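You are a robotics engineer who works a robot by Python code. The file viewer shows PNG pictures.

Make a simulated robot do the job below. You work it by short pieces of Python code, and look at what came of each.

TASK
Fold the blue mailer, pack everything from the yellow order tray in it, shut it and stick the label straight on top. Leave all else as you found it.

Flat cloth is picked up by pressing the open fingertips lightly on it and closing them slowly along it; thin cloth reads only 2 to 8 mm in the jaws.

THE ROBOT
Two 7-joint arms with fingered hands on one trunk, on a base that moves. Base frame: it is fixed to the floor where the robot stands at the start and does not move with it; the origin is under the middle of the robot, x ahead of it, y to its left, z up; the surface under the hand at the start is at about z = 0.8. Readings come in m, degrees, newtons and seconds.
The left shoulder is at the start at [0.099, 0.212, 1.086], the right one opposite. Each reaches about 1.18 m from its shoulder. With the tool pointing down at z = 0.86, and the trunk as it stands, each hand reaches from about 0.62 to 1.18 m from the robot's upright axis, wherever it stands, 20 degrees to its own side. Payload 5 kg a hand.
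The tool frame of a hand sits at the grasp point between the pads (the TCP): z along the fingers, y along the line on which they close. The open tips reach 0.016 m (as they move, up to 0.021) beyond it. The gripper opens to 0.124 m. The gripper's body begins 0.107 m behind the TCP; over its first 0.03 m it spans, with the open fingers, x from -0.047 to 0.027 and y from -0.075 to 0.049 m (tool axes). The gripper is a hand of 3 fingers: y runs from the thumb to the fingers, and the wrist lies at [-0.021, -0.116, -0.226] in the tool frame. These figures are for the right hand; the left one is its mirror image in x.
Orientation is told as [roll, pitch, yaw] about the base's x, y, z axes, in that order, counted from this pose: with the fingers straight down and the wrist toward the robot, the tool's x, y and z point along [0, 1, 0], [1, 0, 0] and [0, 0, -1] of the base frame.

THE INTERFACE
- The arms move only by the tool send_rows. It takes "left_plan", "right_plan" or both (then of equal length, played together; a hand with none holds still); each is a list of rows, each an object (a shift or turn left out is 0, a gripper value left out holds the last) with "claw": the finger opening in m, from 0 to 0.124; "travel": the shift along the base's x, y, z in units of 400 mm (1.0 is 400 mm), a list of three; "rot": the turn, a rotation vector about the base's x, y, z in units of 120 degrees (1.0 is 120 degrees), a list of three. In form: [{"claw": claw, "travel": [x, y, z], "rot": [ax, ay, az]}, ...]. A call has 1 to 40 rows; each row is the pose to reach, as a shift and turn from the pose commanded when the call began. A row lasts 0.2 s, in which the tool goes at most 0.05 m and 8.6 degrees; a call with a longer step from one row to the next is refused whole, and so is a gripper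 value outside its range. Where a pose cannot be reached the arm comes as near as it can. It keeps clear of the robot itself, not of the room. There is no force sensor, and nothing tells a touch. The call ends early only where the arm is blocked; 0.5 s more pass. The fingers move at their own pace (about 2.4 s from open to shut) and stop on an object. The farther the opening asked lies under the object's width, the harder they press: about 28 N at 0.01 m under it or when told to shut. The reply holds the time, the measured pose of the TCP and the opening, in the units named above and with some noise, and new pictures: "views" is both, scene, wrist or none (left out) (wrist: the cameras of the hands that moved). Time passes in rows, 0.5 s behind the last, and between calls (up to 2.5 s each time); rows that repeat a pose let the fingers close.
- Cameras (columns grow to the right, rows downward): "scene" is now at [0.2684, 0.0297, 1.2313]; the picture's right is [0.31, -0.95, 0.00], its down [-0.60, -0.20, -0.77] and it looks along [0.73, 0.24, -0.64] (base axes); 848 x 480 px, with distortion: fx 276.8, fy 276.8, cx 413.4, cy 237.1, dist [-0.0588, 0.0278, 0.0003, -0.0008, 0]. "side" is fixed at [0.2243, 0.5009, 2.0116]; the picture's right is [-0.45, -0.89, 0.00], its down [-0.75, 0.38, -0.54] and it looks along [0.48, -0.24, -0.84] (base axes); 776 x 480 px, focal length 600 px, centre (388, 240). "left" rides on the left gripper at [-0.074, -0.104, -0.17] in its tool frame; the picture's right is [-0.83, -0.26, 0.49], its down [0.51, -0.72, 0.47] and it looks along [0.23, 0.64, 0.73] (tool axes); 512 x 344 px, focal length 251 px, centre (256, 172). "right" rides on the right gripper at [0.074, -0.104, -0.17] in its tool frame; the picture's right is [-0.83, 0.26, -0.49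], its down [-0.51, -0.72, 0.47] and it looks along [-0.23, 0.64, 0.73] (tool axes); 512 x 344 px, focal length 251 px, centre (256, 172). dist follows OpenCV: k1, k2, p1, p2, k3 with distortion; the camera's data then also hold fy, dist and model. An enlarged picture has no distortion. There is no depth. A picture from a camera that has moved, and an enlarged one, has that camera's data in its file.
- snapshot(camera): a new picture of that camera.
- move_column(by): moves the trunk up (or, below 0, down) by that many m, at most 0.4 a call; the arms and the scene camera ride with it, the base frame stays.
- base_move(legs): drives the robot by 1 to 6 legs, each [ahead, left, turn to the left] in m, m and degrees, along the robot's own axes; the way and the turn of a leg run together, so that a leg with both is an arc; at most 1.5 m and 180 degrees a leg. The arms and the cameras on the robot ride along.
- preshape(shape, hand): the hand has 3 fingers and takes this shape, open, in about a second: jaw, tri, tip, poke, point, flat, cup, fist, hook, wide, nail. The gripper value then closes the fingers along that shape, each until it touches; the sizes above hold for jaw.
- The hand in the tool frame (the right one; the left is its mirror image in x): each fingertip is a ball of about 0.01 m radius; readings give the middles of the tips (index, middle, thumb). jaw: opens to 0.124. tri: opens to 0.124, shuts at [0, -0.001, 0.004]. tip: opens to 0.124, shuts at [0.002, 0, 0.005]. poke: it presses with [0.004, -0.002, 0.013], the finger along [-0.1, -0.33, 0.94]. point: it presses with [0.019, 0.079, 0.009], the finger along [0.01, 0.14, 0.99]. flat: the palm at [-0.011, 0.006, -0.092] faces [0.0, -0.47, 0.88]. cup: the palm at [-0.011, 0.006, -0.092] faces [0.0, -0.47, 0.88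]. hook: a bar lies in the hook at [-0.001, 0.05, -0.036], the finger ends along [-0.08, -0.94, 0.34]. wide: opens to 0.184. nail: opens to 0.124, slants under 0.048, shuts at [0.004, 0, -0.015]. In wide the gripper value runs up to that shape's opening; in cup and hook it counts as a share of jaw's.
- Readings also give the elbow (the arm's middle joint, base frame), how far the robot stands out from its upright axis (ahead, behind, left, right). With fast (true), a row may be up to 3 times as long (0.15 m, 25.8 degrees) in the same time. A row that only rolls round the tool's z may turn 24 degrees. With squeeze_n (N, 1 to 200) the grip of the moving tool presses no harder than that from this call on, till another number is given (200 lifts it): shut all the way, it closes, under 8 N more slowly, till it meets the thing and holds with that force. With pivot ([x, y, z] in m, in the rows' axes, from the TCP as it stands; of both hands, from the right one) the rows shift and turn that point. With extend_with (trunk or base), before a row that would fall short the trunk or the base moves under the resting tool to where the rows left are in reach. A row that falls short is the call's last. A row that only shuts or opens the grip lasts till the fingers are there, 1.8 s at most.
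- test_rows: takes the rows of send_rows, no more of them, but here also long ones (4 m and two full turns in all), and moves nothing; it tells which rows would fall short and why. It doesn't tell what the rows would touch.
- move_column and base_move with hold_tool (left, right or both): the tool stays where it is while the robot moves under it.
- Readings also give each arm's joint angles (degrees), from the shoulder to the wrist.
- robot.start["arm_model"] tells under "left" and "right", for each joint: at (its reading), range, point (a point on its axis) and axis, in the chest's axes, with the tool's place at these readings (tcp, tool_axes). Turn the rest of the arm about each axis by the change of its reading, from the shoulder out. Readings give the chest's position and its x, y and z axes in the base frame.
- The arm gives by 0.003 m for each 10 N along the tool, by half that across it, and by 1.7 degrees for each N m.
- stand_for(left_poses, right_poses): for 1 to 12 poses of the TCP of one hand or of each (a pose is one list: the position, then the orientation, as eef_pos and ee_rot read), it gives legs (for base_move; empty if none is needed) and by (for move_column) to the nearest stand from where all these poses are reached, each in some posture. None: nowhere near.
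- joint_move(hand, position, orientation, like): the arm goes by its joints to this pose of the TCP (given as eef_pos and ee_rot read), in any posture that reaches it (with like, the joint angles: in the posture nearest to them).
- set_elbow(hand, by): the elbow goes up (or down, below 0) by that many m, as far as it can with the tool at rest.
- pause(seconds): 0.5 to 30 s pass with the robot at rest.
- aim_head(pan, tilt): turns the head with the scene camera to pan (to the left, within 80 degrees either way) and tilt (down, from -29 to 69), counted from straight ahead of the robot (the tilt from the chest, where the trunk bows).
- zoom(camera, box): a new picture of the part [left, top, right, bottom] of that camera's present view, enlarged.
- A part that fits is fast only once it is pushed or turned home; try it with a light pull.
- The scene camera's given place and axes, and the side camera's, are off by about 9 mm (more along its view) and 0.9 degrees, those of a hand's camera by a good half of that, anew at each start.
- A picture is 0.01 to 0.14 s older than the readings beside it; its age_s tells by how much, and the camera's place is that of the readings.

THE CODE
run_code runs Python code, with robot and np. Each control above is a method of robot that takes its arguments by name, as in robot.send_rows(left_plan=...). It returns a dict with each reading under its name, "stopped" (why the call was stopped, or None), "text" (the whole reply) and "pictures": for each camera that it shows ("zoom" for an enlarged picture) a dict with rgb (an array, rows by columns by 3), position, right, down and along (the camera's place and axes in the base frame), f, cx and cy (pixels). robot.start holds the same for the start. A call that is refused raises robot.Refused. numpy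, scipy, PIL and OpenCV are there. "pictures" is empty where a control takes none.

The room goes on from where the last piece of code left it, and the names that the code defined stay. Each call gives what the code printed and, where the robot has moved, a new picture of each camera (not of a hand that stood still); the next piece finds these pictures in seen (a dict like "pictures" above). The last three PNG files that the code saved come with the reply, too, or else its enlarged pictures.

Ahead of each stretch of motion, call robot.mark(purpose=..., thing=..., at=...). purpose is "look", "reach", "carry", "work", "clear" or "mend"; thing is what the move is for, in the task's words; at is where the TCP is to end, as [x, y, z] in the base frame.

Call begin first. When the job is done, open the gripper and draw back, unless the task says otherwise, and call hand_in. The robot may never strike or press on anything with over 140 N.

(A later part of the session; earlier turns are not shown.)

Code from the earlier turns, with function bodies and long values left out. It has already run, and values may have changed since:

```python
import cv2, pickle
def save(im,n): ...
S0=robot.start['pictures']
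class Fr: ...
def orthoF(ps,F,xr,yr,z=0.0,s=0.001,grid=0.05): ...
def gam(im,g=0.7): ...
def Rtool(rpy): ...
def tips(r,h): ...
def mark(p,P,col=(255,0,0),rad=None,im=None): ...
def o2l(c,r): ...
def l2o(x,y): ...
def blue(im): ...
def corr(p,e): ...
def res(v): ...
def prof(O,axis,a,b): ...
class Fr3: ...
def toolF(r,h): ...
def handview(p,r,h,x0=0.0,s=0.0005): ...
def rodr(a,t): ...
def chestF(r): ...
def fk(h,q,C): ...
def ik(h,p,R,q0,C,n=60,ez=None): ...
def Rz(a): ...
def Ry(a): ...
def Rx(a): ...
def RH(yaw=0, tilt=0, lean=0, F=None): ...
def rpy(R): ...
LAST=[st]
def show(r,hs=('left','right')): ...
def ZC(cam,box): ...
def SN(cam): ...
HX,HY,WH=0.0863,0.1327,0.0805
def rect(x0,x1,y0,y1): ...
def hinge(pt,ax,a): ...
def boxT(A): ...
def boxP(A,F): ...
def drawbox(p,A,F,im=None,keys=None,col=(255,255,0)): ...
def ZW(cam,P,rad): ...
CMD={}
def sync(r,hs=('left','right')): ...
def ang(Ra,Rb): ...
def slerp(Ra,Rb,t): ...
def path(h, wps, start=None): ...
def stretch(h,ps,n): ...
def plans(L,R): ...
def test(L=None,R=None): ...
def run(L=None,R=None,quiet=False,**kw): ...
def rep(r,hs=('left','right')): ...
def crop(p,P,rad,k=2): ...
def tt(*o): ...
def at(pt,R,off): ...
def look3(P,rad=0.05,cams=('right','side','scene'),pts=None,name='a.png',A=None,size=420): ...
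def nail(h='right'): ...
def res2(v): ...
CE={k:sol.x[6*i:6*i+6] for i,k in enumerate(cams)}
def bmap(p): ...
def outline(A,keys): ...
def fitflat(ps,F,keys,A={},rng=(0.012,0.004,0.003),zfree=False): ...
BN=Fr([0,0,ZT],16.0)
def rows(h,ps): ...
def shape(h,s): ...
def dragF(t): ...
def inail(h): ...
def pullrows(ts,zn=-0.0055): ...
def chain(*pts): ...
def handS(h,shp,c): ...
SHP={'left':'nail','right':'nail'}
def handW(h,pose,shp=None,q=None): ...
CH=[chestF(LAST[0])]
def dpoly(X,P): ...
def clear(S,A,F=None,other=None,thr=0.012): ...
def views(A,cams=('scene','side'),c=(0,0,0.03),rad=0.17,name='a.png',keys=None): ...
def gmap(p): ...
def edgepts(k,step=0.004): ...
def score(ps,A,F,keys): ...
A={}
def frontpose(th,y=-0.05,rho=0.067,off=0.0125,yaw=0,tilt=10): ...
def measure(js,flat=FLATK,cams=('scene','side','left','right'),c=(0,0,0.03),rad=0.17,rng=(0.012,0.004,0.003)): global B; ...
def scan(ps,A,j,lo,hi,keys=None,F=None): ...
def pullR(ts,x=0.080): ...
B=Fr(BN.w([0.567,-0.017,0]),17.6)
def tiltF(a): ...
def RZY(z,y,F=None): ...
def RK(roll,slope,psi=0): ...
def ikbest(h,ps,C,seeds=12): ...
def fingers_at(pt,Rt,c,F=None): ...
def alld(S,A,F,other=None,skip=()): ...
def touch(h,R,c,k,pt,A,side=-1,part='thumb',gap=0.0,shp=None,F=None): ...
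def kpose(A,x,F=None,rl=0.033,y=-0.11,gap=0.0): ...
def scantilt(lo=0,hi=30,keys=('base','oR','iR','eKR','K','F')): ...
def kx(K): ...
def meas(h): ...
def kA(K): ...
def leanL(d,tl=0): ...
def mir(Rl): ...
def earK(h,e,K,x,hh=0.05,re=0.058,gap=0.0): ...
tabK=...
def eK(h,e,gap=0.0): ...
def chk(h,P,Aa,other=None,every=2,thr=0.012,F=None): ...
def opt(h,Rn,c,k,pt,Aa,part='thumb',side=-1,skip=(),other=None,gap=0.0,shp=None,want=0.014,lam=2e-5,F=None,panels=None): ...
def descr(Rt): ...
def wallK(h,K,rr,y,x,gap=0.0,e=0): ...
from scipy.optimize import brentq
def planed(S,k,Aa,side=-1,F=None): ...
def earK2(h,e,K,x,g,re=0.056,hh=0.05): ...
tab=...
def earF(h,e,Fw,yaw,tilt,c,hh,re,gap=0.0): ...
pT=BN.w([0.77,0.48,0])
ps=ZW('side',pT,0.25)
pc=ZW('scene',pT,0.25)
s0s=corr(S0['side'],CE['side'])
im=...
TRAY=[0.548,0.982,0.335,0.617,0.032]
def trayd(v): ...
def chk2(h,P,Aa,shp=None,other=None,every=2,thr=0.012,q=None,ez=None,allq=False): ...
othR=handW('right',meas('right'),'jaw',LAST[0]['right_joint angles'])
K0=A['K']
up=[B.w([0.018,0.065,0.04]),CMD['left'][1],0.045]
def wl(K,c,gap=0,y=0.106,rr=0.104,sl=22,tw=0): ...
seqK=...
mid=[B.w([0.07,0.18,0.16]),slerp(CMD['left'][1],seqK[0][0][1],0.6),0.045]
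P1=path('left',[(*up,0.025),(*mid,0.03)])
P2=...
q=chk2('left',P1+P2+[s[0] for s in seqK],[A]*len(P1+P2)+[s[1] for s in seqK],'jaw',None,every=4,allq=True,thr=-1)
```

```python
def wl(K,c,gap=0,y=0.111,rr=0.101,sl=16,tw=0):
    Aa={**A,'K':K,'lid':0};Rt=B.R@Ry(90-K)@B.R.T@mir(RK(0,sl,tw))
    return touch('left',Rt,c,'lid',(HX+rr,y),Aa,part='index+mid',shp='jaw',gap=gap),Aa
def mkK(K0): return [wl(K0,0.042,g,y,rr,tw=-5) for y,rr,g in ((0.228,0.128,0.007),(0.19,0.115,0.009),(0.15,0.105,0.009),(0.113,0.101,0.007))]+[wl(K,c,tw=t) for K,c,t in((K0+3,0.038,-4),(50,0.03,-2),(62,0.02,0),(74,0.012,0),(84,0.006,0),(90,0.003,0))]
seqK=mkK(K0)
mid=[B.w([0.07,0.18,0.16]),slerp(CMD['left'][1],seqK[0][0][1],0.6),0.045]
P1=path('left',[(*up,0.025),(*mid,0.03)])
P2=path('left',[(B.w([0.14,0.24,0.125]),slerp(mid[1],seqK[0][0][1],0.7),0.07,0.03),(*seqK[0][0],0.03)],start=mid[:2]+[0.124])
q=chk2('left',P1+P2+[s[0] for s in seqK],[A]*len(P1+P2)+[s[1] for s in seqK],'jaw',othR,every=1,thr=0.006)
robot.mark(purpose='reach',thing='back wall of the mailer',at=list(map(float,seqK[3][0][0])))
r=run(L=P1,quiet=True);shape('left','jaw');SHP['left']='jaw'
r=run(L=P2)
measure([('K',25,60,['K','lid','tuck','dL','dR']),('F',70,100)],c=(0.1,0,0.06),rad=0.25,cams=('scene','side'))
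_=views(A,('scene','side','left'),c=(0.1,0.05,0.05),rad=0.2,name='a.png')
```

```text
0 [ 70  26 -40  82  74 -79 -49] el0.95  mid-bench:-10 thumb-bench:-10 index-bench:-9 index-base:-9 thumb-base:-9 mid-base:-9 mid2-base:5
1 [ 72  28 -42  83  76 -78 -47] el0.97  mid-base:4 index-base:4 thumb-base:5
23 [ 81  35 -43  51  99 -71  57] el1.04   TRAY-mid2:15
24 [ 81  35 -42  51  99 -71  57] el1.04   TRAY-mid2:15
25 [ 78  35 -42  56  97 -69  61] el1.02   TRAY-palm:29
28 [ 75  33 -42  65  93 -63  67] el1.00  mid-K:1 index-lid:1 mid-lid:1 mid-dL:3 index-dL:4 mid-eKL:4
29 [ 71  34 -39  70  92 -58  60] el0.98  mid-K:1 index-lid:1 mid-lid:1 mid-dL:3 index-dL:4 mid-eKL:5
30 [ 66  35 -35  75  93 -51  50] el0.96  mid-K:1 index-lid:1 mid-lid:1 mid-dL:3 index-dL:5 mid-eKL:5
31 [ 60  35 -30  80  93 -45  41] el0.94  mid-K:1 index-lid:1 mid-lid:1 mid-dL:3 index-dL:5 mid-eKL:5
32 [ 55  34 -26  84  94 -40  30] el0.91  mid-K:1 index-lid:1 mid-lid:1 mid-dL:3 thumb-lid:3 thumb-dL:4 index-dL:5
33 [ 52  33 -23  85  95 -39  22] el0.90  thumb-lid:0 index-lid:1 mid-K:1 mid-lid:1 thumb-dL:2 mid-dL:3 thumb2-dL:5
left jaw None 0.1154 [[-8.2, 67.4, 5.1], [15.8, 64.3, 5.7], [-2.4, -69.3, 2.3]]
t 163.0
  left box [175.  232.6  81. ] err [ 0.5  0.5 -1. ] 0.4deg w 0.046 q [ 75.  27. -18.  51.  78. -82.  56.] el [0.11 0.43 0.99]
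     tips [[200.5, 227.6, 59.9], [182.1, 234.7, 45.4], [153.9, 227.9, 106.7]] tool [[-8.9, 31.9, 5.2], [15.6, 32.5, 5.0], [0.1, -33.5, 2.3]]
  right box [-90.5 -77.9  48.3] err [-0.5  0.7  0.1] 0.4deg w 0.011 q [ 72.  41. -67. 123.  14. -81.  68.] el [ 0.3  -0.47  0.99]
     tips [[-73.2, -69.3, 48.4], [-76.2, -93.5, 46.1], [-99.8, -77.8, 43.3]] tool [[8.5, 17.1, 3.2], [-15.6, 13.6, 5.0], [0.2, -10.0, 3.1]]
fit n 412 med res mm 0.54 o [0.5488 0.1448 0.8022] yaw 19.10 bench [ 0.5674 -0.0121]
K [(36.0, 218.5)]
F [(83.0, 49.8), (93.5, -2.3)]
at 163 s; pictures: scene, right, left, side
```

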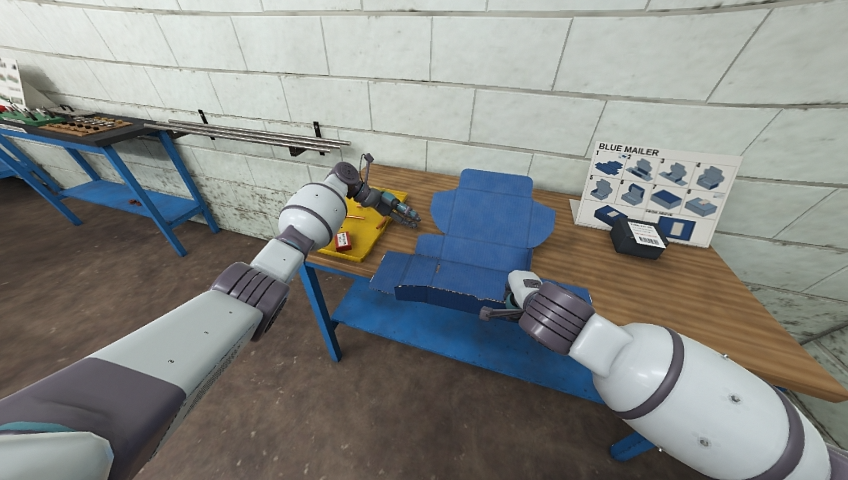

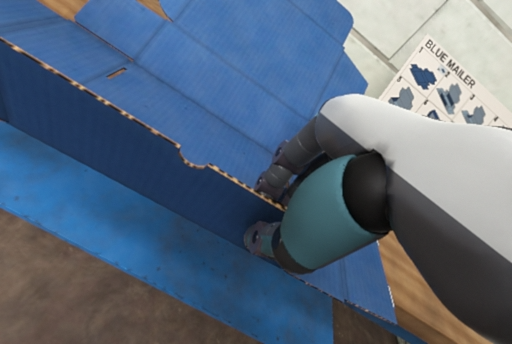

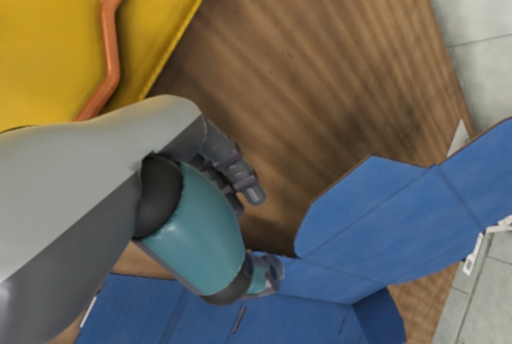

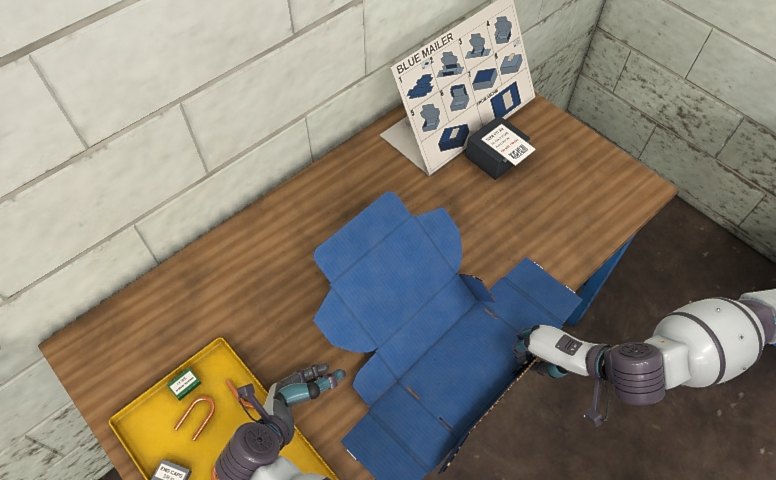

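```python
CH[0]=chestF(LAST[0]);K0=A['K'];seqK=mkK(K0)
othR=handW('right',meas('right'),'jaw',LAST[0]['right_joint angles'])
q=chk2('left',[s[0] for s in seqK],[s[1] for s in seqK],'jaw',othR,every=1,thr=0.0,allq=True)
S=handW('left',seqK[-1][0],'jaw',q=q);print({k:round(trayd(v),3) for k,v in S.items()},clear(S,seqK[-1][1],thr=0.05))
VN=[10]
def V(Aa,cams,c,rad):
    VN[0]+=1;return views(Aa,cams,c=c,rad=rad,name='v%d.png'%VN[0])
r=run(L=path('left',[(*s[0],0.03) for s in seqK[1:4]]),quiet=True)
robot.mark(purpose='work',thing='back wall of the mailer',at=list(map(float,seqK[-1][0][0])))
r=run(L=path('left',[(*s[0],0.03) for s in seqK[4:]]))
A['K']=90
measure([('K',70,110,['K','lid','tuck','dL','dR']),('F',70,100)],flat=['oR','iR','oL','iL'],c=(0.05,0,0.1),rad=0.25,cams=('scene','side'))
_=V(A,('scene','side','left'),(0.05,0.0,0.1),0.25)
```

```text
0 [ 77  27 -20  48  80 -81  56] el1.00   TRAY-mid2:14
1 [ 75  27 -23  53  80 -79  60] el0.99   TRAY-palm:29
2 [ 73  26 -25  57  80 -76  64] el0.98  
3 [ 73  25 -28  60  80 -74  67] el0.97  
4 [ 71  26 -28  63  81 -72  66] el0.97  
5 [ 67  28 -26  69  82 -66  59] el0.95  
6 [ 62  29 -23  74  84 -60  50] el0.93  
7 [ 57  29 -20  80  85 -53  40] el0.90  
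8 [ 53  28 -16  83  87 -48  30] el0.88  
9 [ 51  26 -14  84  88 -46  22] el0.87  
{'thumb': np.float64(0.205), 'thumb2': np.float64(0.131), 'index': np.float64(0.215), 'index2': np.float64(0.155), 'mid': np.float64(0.202), 'mid2': np.float64(0.137), 'palm': np.float64(0.089), 'wrist': np.float64(0.031), 'cam': np.float64(0.126), 'fore': np.float64(0.075)} thumb-lid:0 index-lid:1 mid-K:1 mid-lid:1 thumb-dL:2 mid-dL:3 thumb2-dL:5
t 167.9
  left box [ 85.8 116.9  91.2] err [-0.  -0.8 -1.9] 0.3deg w 0.0169 q [ 49.  21.  -8.  84.  83. -51.  22.] el [-0.01  0.36  0.85]
     tips [[106.5, 111.9, 98.4], [102.7, 117.8, 75.7], [86.6, 118.2, 93.9]] tool [[-8.4, 20.7, 2.8], [15.1, 17.0, 3.4], [-2.2, 0.8, -2.0]]
  right box [-94.4 -77.4  47.8] err [-1.2  1.6 -0.4] 0.3deg w 0.0109 q [ 72.  41. -67. 123.  14. -81.  68.] el [ 0.3  -0.47  0.99]
     tips [[-77.1, -68.7, 47.9], [-79.9, -92.8, 45.5], [-104.6, -78.1, 42.6]] tool [[8.5, 17.1, 3.2], [-15.6, 13.6, 5.0], [-0.6, -11.0, 3.2]]
fit n 107 med res mm 0.37 o [0.5472 0.144  0.8022] yaw 19.82 bench [ 0.5657 -0.0124]
K [(80.0, 190.6), (101.5, 45.6), (96.0, -11.0)]
F [(83.0, 47.0), (80.0, 33.5)]
at 168 s; pictures: scene, left, side
```

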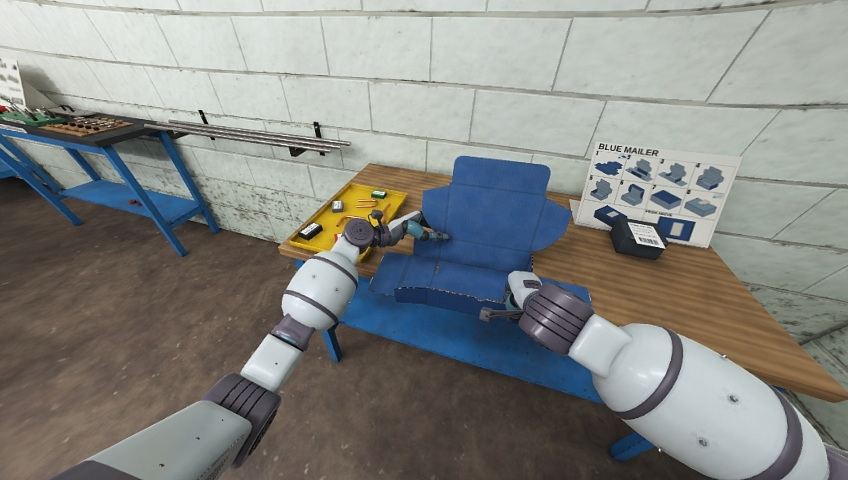

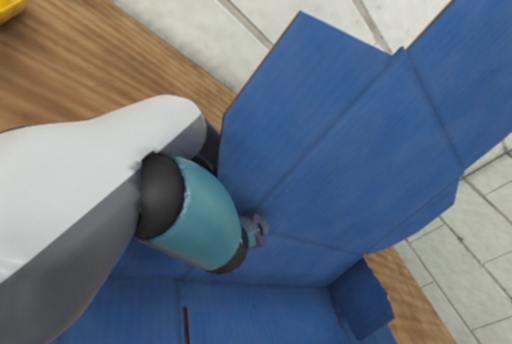

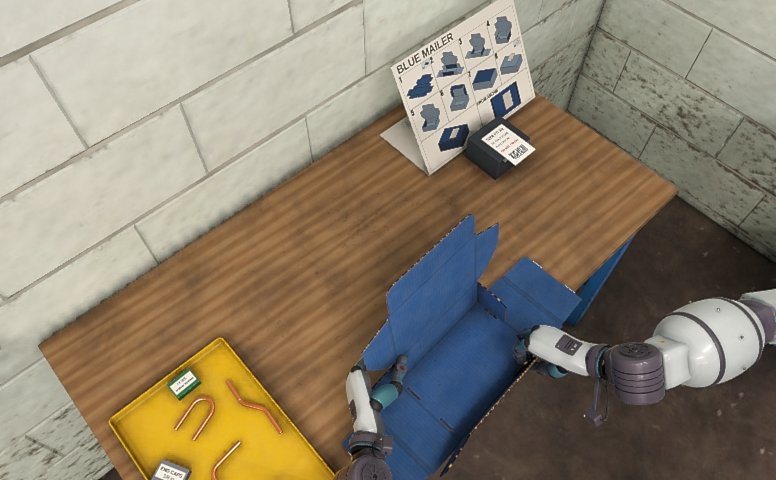

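View /workdir/runs/start0/v11.png

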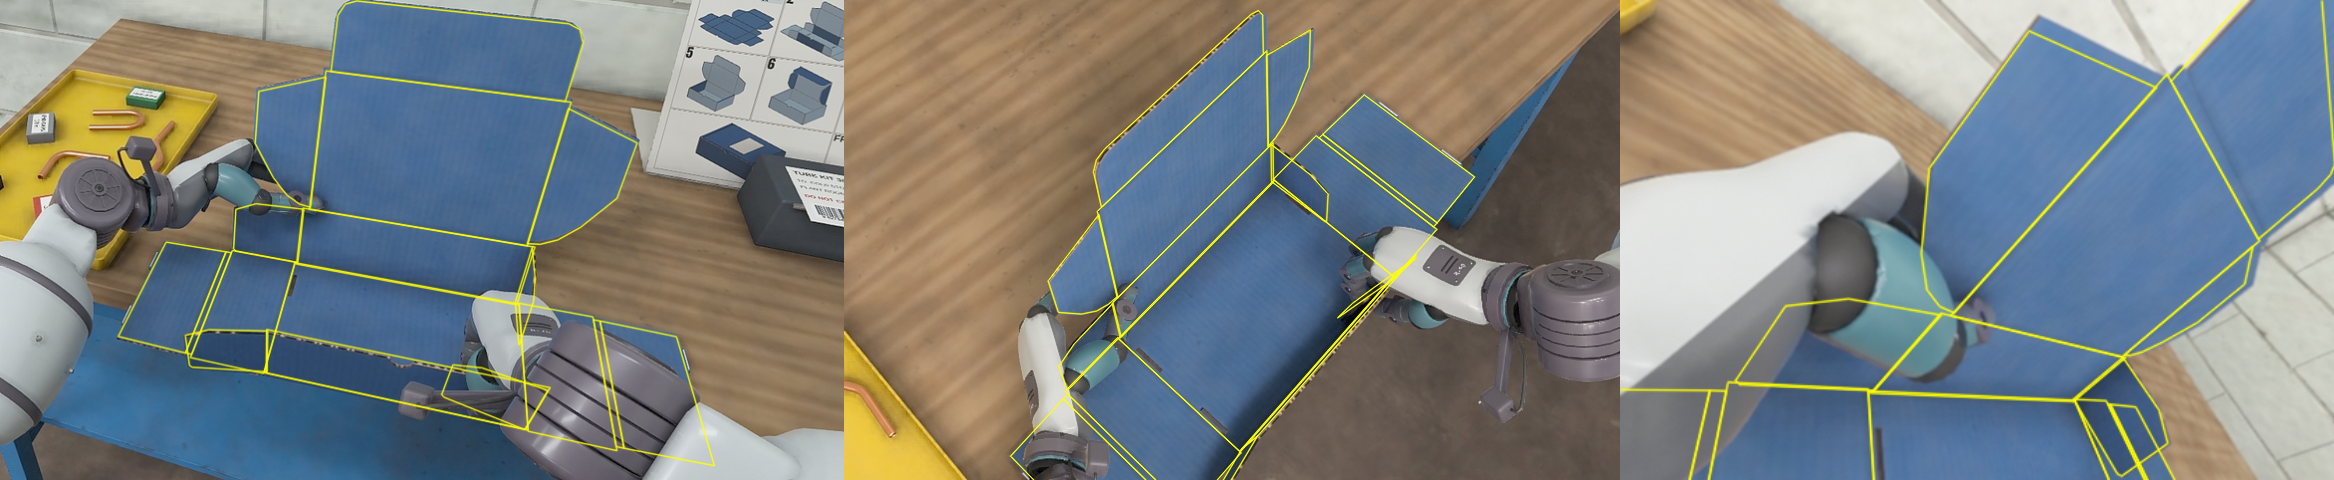

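```python
def rotK(ps,d):
    dR=B.R@Ry(-d)@B.R.T;c=B.w([HX,0,-0.001]);return [c+dR@(ps[0]-c),dR@ps[1],ps[2]]
r=run(L=path('left',[(*rotK(CMD['left'],7),0.007)]))
measure([('K',70,110,['K','eKR','eKL']),('lid',-10,10,['lid','tuck','dL','dR'])],flat=['oR','iR','oL','iL'],c=(0.05,0,0.1),rad=0.25,cams=('scene','side'))
measure([('K',70,110,['K','lid','tuck','dL','dR'])],flat=None,c=(0.05,0,0.1),rad=0.25,cams=('scene','side'))
_=V(A,('scene','side'),(0.05,-0.12,0.06),0.1)
```

```text
t 168.8
  left box [ 77.9 117.6  91.4] err [ 0.4  0.9 -1.3] 0.5deg w 0.0145 q [ 47.  20.  -6.  86.  86. -49.  13.] el [-0.03  0.34  0.84]
     tips [[96.0, 111.3, 101.0], [96.6, 118.5, 78.1], [78.6, 118.4, 93.9]] tool [[-8.8, 19.2, 3.9], [15.1, 17.0, 3.4], [-2.1, 1.0, -1.4]]
  right box [-93.8 -76.1  47.7] err [-1.3  1.6 -0.5] 0.3deg w 0.0109 q [ 72.  41. -67. 123.  14. -81.  68.] el [ 0.3  -0.47  0.99]
     tips [[-76.4, -67.6, 47.8], [-79.5, -91.7, 45.4], [-104.0, -76.6, 42.5]] tool [[8.5, 17.1, 3.2], [-15.6, 13.6, 5.0], [-0.6, -11.0, 3.2]]
fit n 109 med res mm 0.38 o [0.547  0.1443 0.8022] yaw 19.93 bench [ 0.5655 -0.0121]
K [(86.0, 18.9), (94.5, 9.6), (98.5, 8.4)]
lid [(2.0, 116.8), (-5.5, 0.4)]
K [(86.0, 177.4), (100.5, 60.5), (81.0, 42.5)]
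at 169 s; pictures: scene, left, side, v12.png
```

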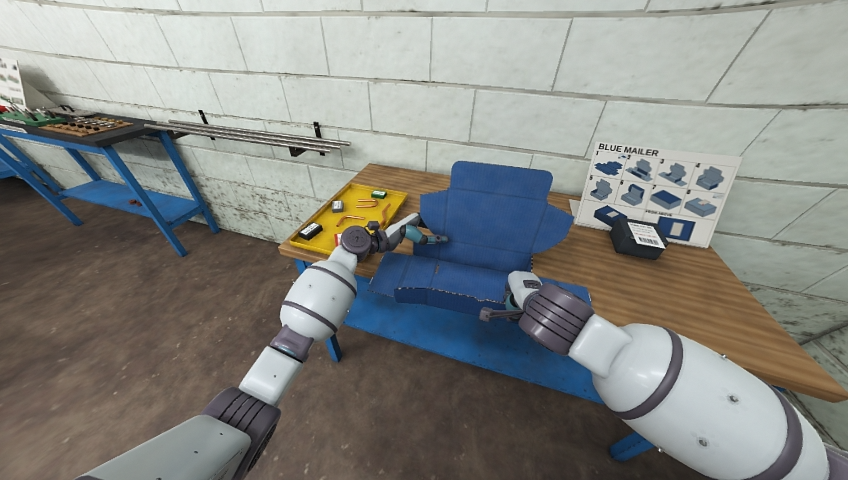

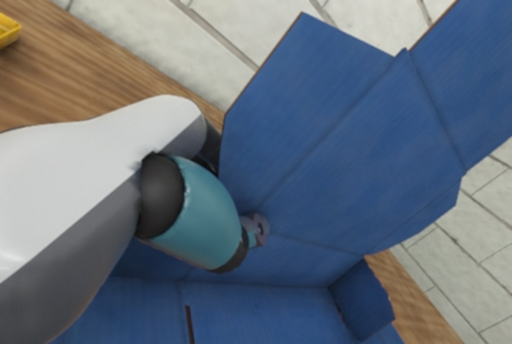

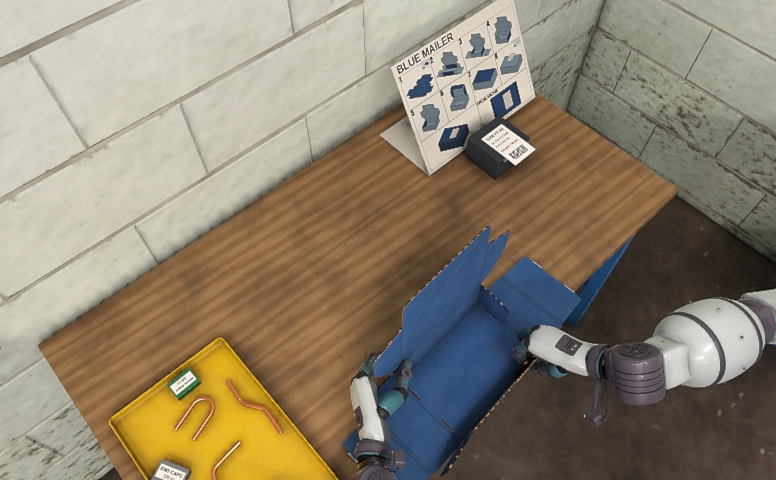

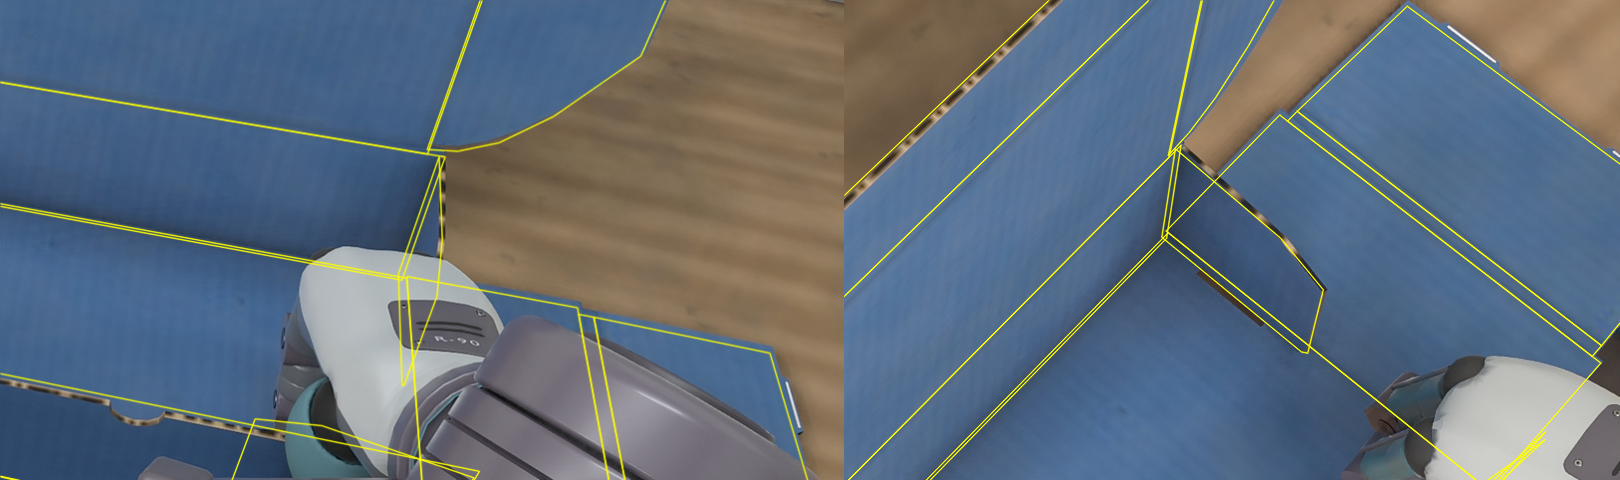

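View /workdir/runs/start0/v12.png

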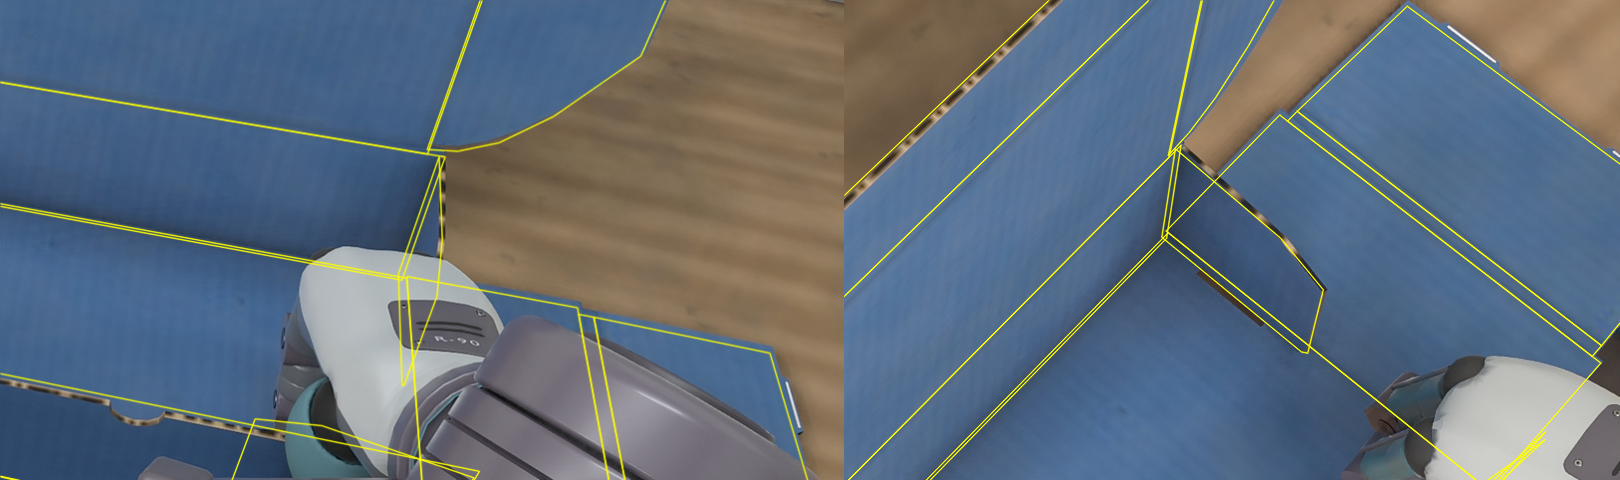

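```python
A.update(K=86.5,lid=1.5,eFR=94,F=80)
def sideP(h,o,i,x,rr,yaw,tilt,c,gap=0.0,lean=0,part='index+mid'):
    s=1 if h=='left' else -1;n='L' if s>0 else 'R';Aa={**A,'o'+n:o,'i'+n:i};Rt=RH(-s*yaw,tilt,-s*lean,B)
    mk=lambda c:touch(h,Rt,c,'i'+n,(x,s*(HY+rr)),Aa,part=part,shp='jaw',gap=gap)
    if isinstance(c,tuple):
        g=c[0];f=lambda c:planed(np.vstack([handW(h,mk(c),'jaw')['thumb']]),'o'+n,Aa)-g
        c=0.124 if f(0.124)<0 else (0 if f(0)>0 else brentq(f,0,0.124))
    return mk(c),Aa
tabS=[(0,0,-0.066,0.135,10,88,0.05,0.006),(8,0,-0.066,0.135,11,88,0.045),(18,0,-0.065,0.135,14,86,0.035),(30,0,-0.062,0.135,21,83,0.025),(43,0,-0.056,0.137,31,78,0.02),(56,0,-0.046,0.14,43,73,0.025),(69,0,-0.032,0.143,56,68,0.035),(81,0,-0.016,0.145,68,64,0.05),(90,0,-0.005,0.146,77,60,0.06)]
tabR=[(90,22,0,0.146,82,55,(0.001,)),(90,45,0,0.145,85,48,(0.001,)),(90,68,-0.003,0.143,87,39,(0.001,)),(90,90,-0.006,0.14,88,30,(0.001,)),(90,112,-0.009,0.138,89,22,(0.001,)),(90,135,-0.012,0.136,90,13,(0.001,)),(90,155,-0.012,0.135,90,6,(0.001,)),(90,170,-0.012,0.135,90,2,(0.001,)),(90,180,-0.012,0.135,90,0,(0.0,))]
PS=[sideP('right',*t) for t in tabS];PR=[sideP('right',*t) for t in tabR]
for p in PS+PR: print(np.round(B.l(p[0][0])*1000),round(p[0][2],3),end='; ')
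print()
CH[0]=chestF(LAST[0]);othL=handW('left',meas('left'),'jaw',LAST[0]['left_joint angles'])
rel=[earF('right',e,81,yw,tl,c,0.046,0.06,g) for e,yw,tl,c,g in ((150,0,11,0.036,0),(125,0,11,0.052,0),(100,2,11,0.062,0.001),(88,4,12,0.066,0.005))]
out1=[B.w([-0.105,-0.2,0.055]),RH(6,35,0,B),0.06];out2=[B.w([-0.125,-0.25,0.0]),RH(9,70,0,B),0.052];out3=[PS[0][0][0]+B.d([-0.025,0,-0.004]),PS[0][0][1],0.05]
q=chk2('right',[p[0] for p in rel],[p[1] for p in rel],'jaw',othL,every=1,thr=0.005)
Pout=path('right',[(*out1,0.03),(*out2,0.03),(*out3,0.03),(*PS[0][0],0.02)],start=rel[-1][0]);print('--',len(Pout))
q=chk2('right',Pout,A,'jaw',othL,every=1,q=q);print('--')
q=chk2('right',[p[0] for p in PS+PR],[p[1] for p in PS+PR],'jaw',othL,every=1,q=q,allq=True)
RelP=path('right',[(*p[0],0.03) for p in rel])
test(R=RelP+Pout+path('right',[(*p[0],0.04) for p in PS[1:]+PR],start=Pout[-1]))
```

```text
[ -70. -277.  -60.] 0.05; [ -70. -278.  -32.] 0.045; [ -69. -276.   -3.] 0.035; [ -66. -268.   31.] 0.025; [ -59. -254.   64.] 0.02; [ -48. -234.   89.] 0.025; [ -33. -212.  104.] 0.035; [ -15. -190.  111.] 0.05; [  -2. -172.  113.] 0.06; [   6. -138.  134.] 0.016; [   6. -125.  114.] 0.048; [   4. -116.   95.] 0.06; [   1. -112.   80.] 0.059; [  -1. -112.   66.] 0.054; [  -4. -115.   54.] 0.042; [  -4. -121.   45.] 0.029; [  -3. -126.   40.] 0.018; [  -3. -129.   37.] 0.009; 
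0 [ 72  43 -67 122  15 -79  68] el1.00  index-eFR:1
1 [ 73  45 -66 121  17 -76  67] el1.01  index-eFR:1 thumb2-F:4 index2-eFR:4
2 [ 73  49 -66 121  19 -72  65] el1.03  index-eFR:2 index2-eFR:3
3 [ 72  52 -66 122  19 -67  63] el1.04  
-- 14
9 [  36   53  -57  100 -105  -59  146] el0.95  mid-iR:11
10 [  43   51  -66   91 -108  -69  152] el0.94  mid-iR:1 index-iR:3
12 [  52   47  -79   80 -107  -81  157] el0.94  mid-bench:9
13 [  55   47  -82   79 -105  -82  158] el0.95  mid-bench:-2 index-bench:2 thumb-bench:5 mid2-iR:6 mid-iR:7 index-iR:7 index2-iR:7
--
0 [  56   47  -84   79 -104  -83  157] el0.95  mid-bench:-2 index-bench:2 thumb-bench:5 mid2-iR:6 mid-iR:7 index-iR:7 index2-iR:7
1 [  58   50  -85   83 -103  -81  156] el0.97  mid-bench:-2 index-iR:1 index2-iR:1 mid2-iR:3 index-bench:4 mid-iR:4 thumb-bench:4
2 [  61   53  -86   88 -102  -77  157] el1.00  index-iR:1 index2-iR:1 thumb-bench:5 mid2-iR:5 mid-iR:8
3 [  67   58  -91   93 -103  -72  161] el1.04  index2-iR:-1 index-iR:1 thumb-bench:4 mid2-iR:8
4 [  78   61  -99   96 -106  -64  170] el1.09  index2-iR:-3 index-iR:1
5 [ 104   58 -127   95 -106  -66  172] el1.17 IKERR 0.049 index-iR:1 index2-iR:3
6 [ 121   47 -147   90 -105  -74  172] el1.25 IKERR 0.119 index-iR:1 index2-iR:9
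7 [ 125   41 -147   84 -111  -76  172] el1.28 IKERR 0.200 index-iR:1 mid-iR:10
8 [ 127   35 -147   79 -115  -78  172] el1.30 IKERR 0.257 index-iR:1 mid-iR:7
9 [ 132   31 -147   81 -117  -75  172] el1.34 IKERR 0.290 index-iR:1 mid-iR:4
10 [ 134   29 -147   81 -119  -71  172] el1.35 IKERR 0.317 index-iR:1 mid-iR:3 thumb-oR:3 thumb-sR:3 thumb-iR:4
11 [ 138   26 -147   85 -122  -65  172] el1.39 IKERR 0.350 index-iR:1 mid-iR:1 thumb-oR:2 thumb-sR:7 thumb-eKR:10
12 [ 142   23 -147   89 -122  -58  172] el1.42 IKERR 0.386 index-iR:1 mid-iR:1 thumb-oR:2 thumb-sR:9 thumb-eKR:10 thumb2-sR:11 thumb2-oR:11
13 [ 146   20 -147   93 -122  -52  172] el1.45 IKERR 0.421 mid-iR:1 index-iR:1 thumb-oR:2 thumb2-oR:9 thumb-sR:10 thumb2-sR:10 thumb-eKR:11
14 [ 151   16 -147   98 -122  -47  172] el1.49 IKERR 0.462 mid-iR:1 index-iR:1 thumb-oR:2 thumb2-oR:7 thumb2-sR:8 thumb-sR:10 thumb-eKR:11
15 [ 154   12 -147  101 -120  -43  172] el1.51 IKERR 0.492 index-iR:1 mid-iR:1 thumb-oR:2 thumb2-sR:6 thumb2-oR:6 thumb-eKR:11 thumb-sR:11
16 [ 155   10 -147  103 -119  -41  172] el1.53 IKERR 0.508 mid-iR:1 index-iR:1 thumb-oR:2 index-eFR:5 thumb2-sR:5 thumb2-oR:6 mid-eKR:7
17 [ 156    9 -147  104 -119  -40  172] el1.53 IKERR 0.517 index-eFR:-3 mid-eKR:-1 thumb-oR:1 mid-iR:1 index-iR:1 thumb2-sR:5 index2-eFR:5
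45 right hand would fall short: row 13, 14, 15, 16, 17, 18, 19, 20, 21, 22, 23 (row 13: joint 7 at its end (1 is at the shoulder); short by 0.021 m and 9.0 degrees; another posture of the arm reaches the last pose; with extend_with the robot looks for a place from which the rows are in reach)
right fingertips at the last pose, as now bent (base frame): [[0.573, 0.035, 0.836], [0.597, 0.04, 0.834], [0.59, 0.012, 0.836]]
at 169 s; pictures: scene, side
```

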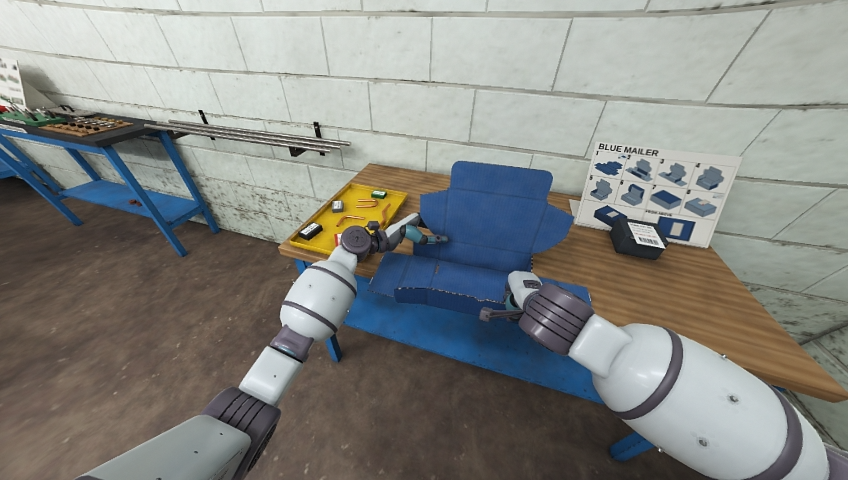

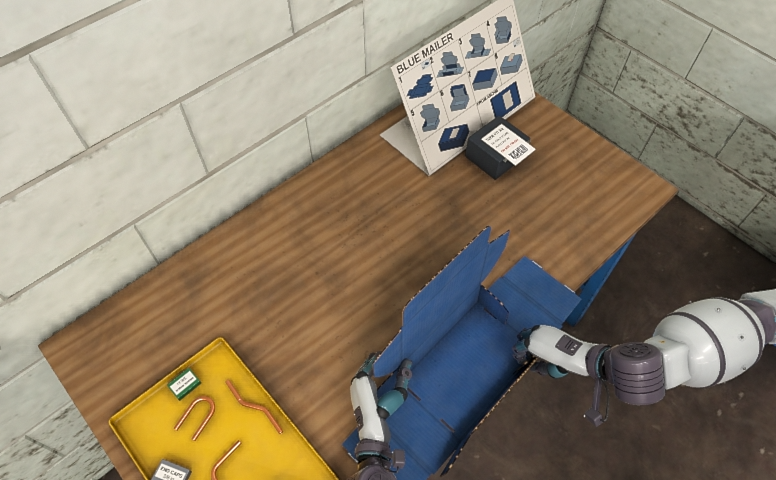

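```python
tabS=[(0,0,-0.083,0.135,38,76,0.07,0.006),(8,0,-0.082,0.135,39,76,0.06),(18,0,-0.073,0.135,42,75,0.045),(30,0,-0.062,0.135,47,73,0.03),(43,0,-0.05,0.137,54,71,0.022),(56,0,-0.037,0.14,61,68,0.022),(69,0,-0.024,0.143,68,65,0.03),(81,0,-0.012,0.145,74,62,0.04),(90,0,-0.005,0.146,79,60,0.045)]
tabR=[(90,22,0,0.146,82,55,0.05),(90,45,0,0.145,85,48,0.056),(90,68,-0.003,0.143,87,39,(0.001,)),(90,90,-0.006,0.14,88,30,(0.001,)),(90,112,-0.009,0.138,89,22,(0.001,)),(90,135,-0.012,0.136,90,13,(0.001,)),(90,155,-0.012,0.135,90,6,(0.001,)),(90,170,-0.012,0.135,90,2,(0.001,)),(90,180,-0.012,0.135,90,0,(0.0,))]
PS=[sideP('right',*t) for t in tabS];PR=[sideP('right',*t) for t in tabR]
rel=[earF('right',e,81,yw,tl,c,0.046,0.06,g) for e,yw,tl,c,g in ((150,0,11,0.036,0),(125,0,11,0.052,0),(100,2,11,0.062,0.001),(88,8,11,0.064,0.005))]
out1=[B.w([-0.10,-0.215,0.06]),RH(32,16,0,B),0.062];out2=[B.w([-0.125,-0.265,0.012]),RH(50,45,0,B),0.066];out3=[PS[0][0][0]+B.d([-0.025,-0.005,-0.004]),RH(41,72,0,B),0.07]
q=chk2('right',[p[0] for p in rel],[p[1] for p in rel],'jaw',othL,every=1,thr=0.005)
Pout=path('right',[(*out1,0.03),(*out2,0.035),(*out3,0.035),(*PS[0][0],0.02)],start=rel[-1][0]);print('--',len(Pout))
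q=chk2('right',Pout,A,'jaw',othL,every=1,q=q,allq=True);print('--')
q=chk2('right',[p[0] for p in PS+PR],[p[1] for p in PS+PR],'jaw',othL,every=1,q=q,allq=True)
RelP=path('right',[(*p[0],0.03) for p in rel])
test(R=RelP+Pout);
test(R=RelP+Pout+path('right',[(*p[0],0.04) for p in PS[1:]+PR],start=Pout[-1]))
save(np.zeros((8,8,3),np.uint8),'z.png')
```

```text
0 [ 72  43 -67 122  15 -79  68] el1.00  index-eFR:1
1 [ 73  45 -66 121  17 -76  67] el1.01  index-eFR:1 thumb2-F:4 index2-eFR:4
2 [ 73  49 -66 121  19 -72  65] el1.03  index-eFR:2 index2-eFR:3
3 [ 73  53 -66 121  24 -63  59] el1.05  
-- 15
0 [ 73  57 -66 121  27 -55  54] el1.07  
1 [ 73  61 -67 121  31 -48  47] el1.08  
2 [ 74  64 -68 120  37 -40  40] el1.10  
3 [ 76  67 -70 119  45 -32  29] el1.12  
4 [ 74  69 -71 117  47 -20  24] el1.13  
5 [ 76  72 -78 115  53  -8  16] el1.14  
6 [ 91  73 -99 111  53   8  17] el1.17  
7 [  91   72 -102  107   44   20   23] el1.17  
8 [ 86  72 -99 102  37  30  26] el1.15  
9 [ 76  69 -92  98  42  38  19] el1.12  
10 [ 68  66 -88  93  46  47  14] el1.08  mid-iR:-2
11 [ 63  62 -85  86  47  56  12] el1.05  mid-iR:5 mid2-iR:9
12 [ 58  57 -82  79  48  65  11] el1.01  
13 [ 57  56 -79  78  48  66  10] el1.00  mid-iR:12 mid2-iR:12
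14 [ 56  54 -77  76  48  67  10] el0.99  mid-bench:4 mid2-iR:5 mid-iR:7
--
0 [ 55  54 -76  76  48  66  10] el0.98  mid-bench:4 mid2-iR:5 mid-iR:7
1 [ 56  56 -74  80  47  64  11] el1.00  mid2-iR:2 mid-bench:3 mid-iR:4 index-iR:7 index2-iR:7
2 [ 58  58 -74  83  45  61  15] el1.02  index-iR:2 index2-iR:2 mid2-iR:4 mid-iR:7
3 [ 63  60 -75  85  40  57  22] el1.04  index2-iR:-5 index-iR:1 thumb-bench:5 mid2-iR:7 mid-iR:9
4 [ 69  60 -77  84  33  56  32] el1.06  index2-iR:-1 index-iR:1 mid2-iR:11 mid-iR:11
5 [ 76  59 -79  83  25  55  42] el1.08  index-iR:1 index2-iR:5 mid-iR:11
6 [ 81  56 -82  80  17  57  51] el1.09  index-iR:1 mid-iR:10 index2-iR:10
7 [ 86  52 -84  76  11  59  58] el1.09  index-iR:1 mid-iR:8
8 [ 88  49 -84  73   6  63  63] el1.09  index-iR:1 mid-iR:6
9 [ 91  47 -86  73   1  61  68] el1.10  index-iR:1 mid-iR:4
10 [ 94  45 -88  73  -7  60  73] el1.12  index-iR:1 mid-iR:3 thumb-sR:8 thumb-oR:8 thumb-iR:11
11 [ 98  44 -91  74 -15  57  79] el1.13  index-iR:1 mid-iR:1 thumb-oR:2 thumb-sR:7 thumb-eKR:10
12 [101  43 -94  76 -24  54  86] el1.15  index-iR:1 mid-iR:1 thumb-oR:2 thumb-sR:9 thumb-eKR:10 thumb2-sR:11 thumb2-oR:11
13 [103  42 -96  78 -33  53  92] el1.16  mid-iR:1 index-iR:1 thumb-oR:2 thumb2-oR:9 thumb-sR:10 thumb2-sR:10 thumb-eKR:11
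14 [106  41 -99  79 -43  52 100] el1.18  mid-iR:1 index-iR:1 thumb-oR:2 thumb2-oR:7 thumb2-sR:8 thumb-sR:10 thumb-eKR:11
15 [ 107   40 -100   80  -52   53  107] el1.19  index-iR:1 mid-iR:1 thumb-oR:2 thumb2-sR:6 thumb2-oR:6 thumb-eKR:11 thumb-sR:11
16 [107  39 -99  81 -57  54 112] el1.18  mid-iR:1 index-iR:1 thumb-oR:2 index-eFR:5 thumb2-sR:5 thumb2-oR:6 mid-eKR:7
17 [106  39 -97  81 -61  56 114] el1.18  index-eFR:-3 mid-eKR:-1 thumb-oR:1 mid-iR:1 index-iR:1 thumb2-sR:5 index2-eFR:5
19 every row is in reach
right fingertips at the last pose, as now bent (base frame): [[0.555, -0.143, 0.747], [0.576, -0.154, 0.743], [0.558, -0.153, 0.72]]
42 every row is in reach
right fingertips at the last pose, as now bent (base frame): [[0.573, 0.035, 0.836], [0.597, 0.04, 0.834], [0.59, 0.012, 0.836]]
at 169 s; pictures: scene, side, z.png
```

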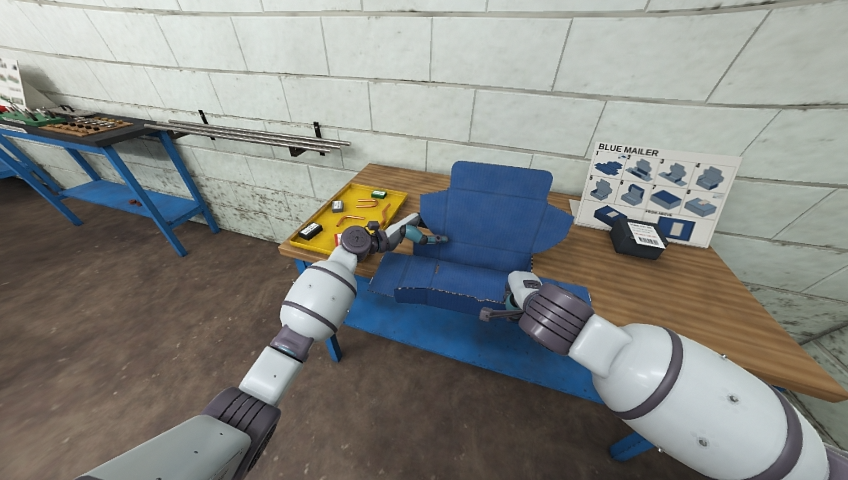

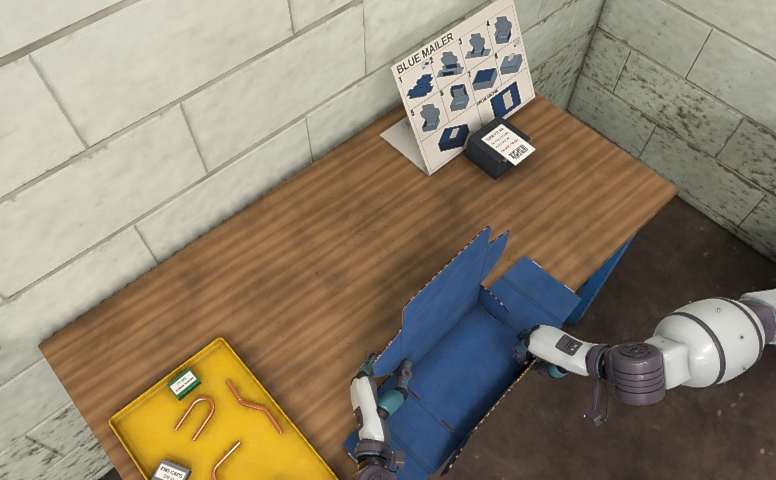

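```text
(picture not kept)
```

```python
out2=[B.w([-0.14,-0.268,0.012]),RH(50,45,0,B),0.066];out3=[PS[0][0][0]+B.d([-0.032,-0.005,-0.004]),RH(41,72,0,B),0.07]
Pout=path('right',[(*out1,0.03),(*out2,0.035),(*out3,0.035)],start=rel[-1][0])
q=chk2('right',RelP+Pout,A,'jaw',othL,every=1,thr=0.012)
robot.mark(purpose='clear',thing='right front ear of the mailer',at=list(map(float,rel[-1][0][0])))
r=run(R=RelP,quiet=True)
robot.mark(purpose='reach',thing='right side wall of the mailer',at=list(map(float,PS[0][0][0])))
r=run(R=Pout)
measure([('K',78,96,['K','lid','tuck','dL','dR']),('F',70,100),('eFR',70,115),('eKR',75,110)],flat=['oR','iR','oL','iL'],c=(0.0,-0.1,0.06),rad=0.2,cams=('scene','side'))
_=V(A,('scene','side','right'),(0.0,-0.15,0.04),0.15)
```

```text
0 [ 72  43 -67 122  15 -79  68] el1.00  thumb2-F:6 thumb-F:6 mid2-eFR:6 mid-eFR:7
1 [ 73  45 -66 121  17 -76  67] el1.01  mid2-eFR:-7 mid-eFR:-7 thumb2-F:2 thumb-F:4 thumb2-eFR:8 index2-eFR:8 index-eFR:9
2 [ 73  49 -66 121  19 -72  65] el1.03  index-eFR:-4 index2-eFR:-4 thumb2-F:7 thumb2-eFR:8 thumb-F:10 thumb-eFR:10
14 [ 67  67 -88  94  46  47  13] el1.09  mid-iR:9
15 [ 62  63 -85  87  47  56  11] el1.05  mid-iR:12
16 [ 58  58 -82  80  48  65  10] el1.01  
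t 174.6
  left box [ 78.5 116.8  91.4] err [ 0.6  0.4 -1.3] 0.7deg w 0.0086 q [ 47.  20.  -6.  86.  86. -49.  13.] el [-0.03  0.35  0.84]
     tips [[98.5, 110.5, 100.0], [95.3, 117.0, 77.8], [78.2, 114.9, 92.9]] tool [[-7.8, 20.9, 4.1], [14.9, 15.1, 3.9], [-2.0, -0.2, 1.4]]
  right box [-124.9 -286.9  -74.3] err [-3.1  1.9  0.4] 0.2deg w 0.0697 q [  70.   58. -100.   80.   57.   71.    5.] el [ 0.24 -0.59  1.04]
     tips [[-117.9, -267.8, -34.0], [-100.8, -286.4, -34.3], [-132.9, -294.5, -119.3]] tool [[9.6, 43.9, 4.4], [-15.6, 43.7, 5.2], [-0.4, -46.2, 3.5]]
fit n 57 med res mm 0.29 o [0.5383 0.1293 0.8022] yaw 23.42 bench [ 0.5531 -0.0241]
K [(91.5, 16.7)]
F [(79.5, 40.1), (97.5, 0.8)]
eFR [(98.5, 16.8), (78.0, 0.0), (107.0, -0.9)]
eKR [(88.0, 13.6), (94.5, 10.1), (108.5, -9.2)]
at 175 s; pictures: scene, right, left, side
```

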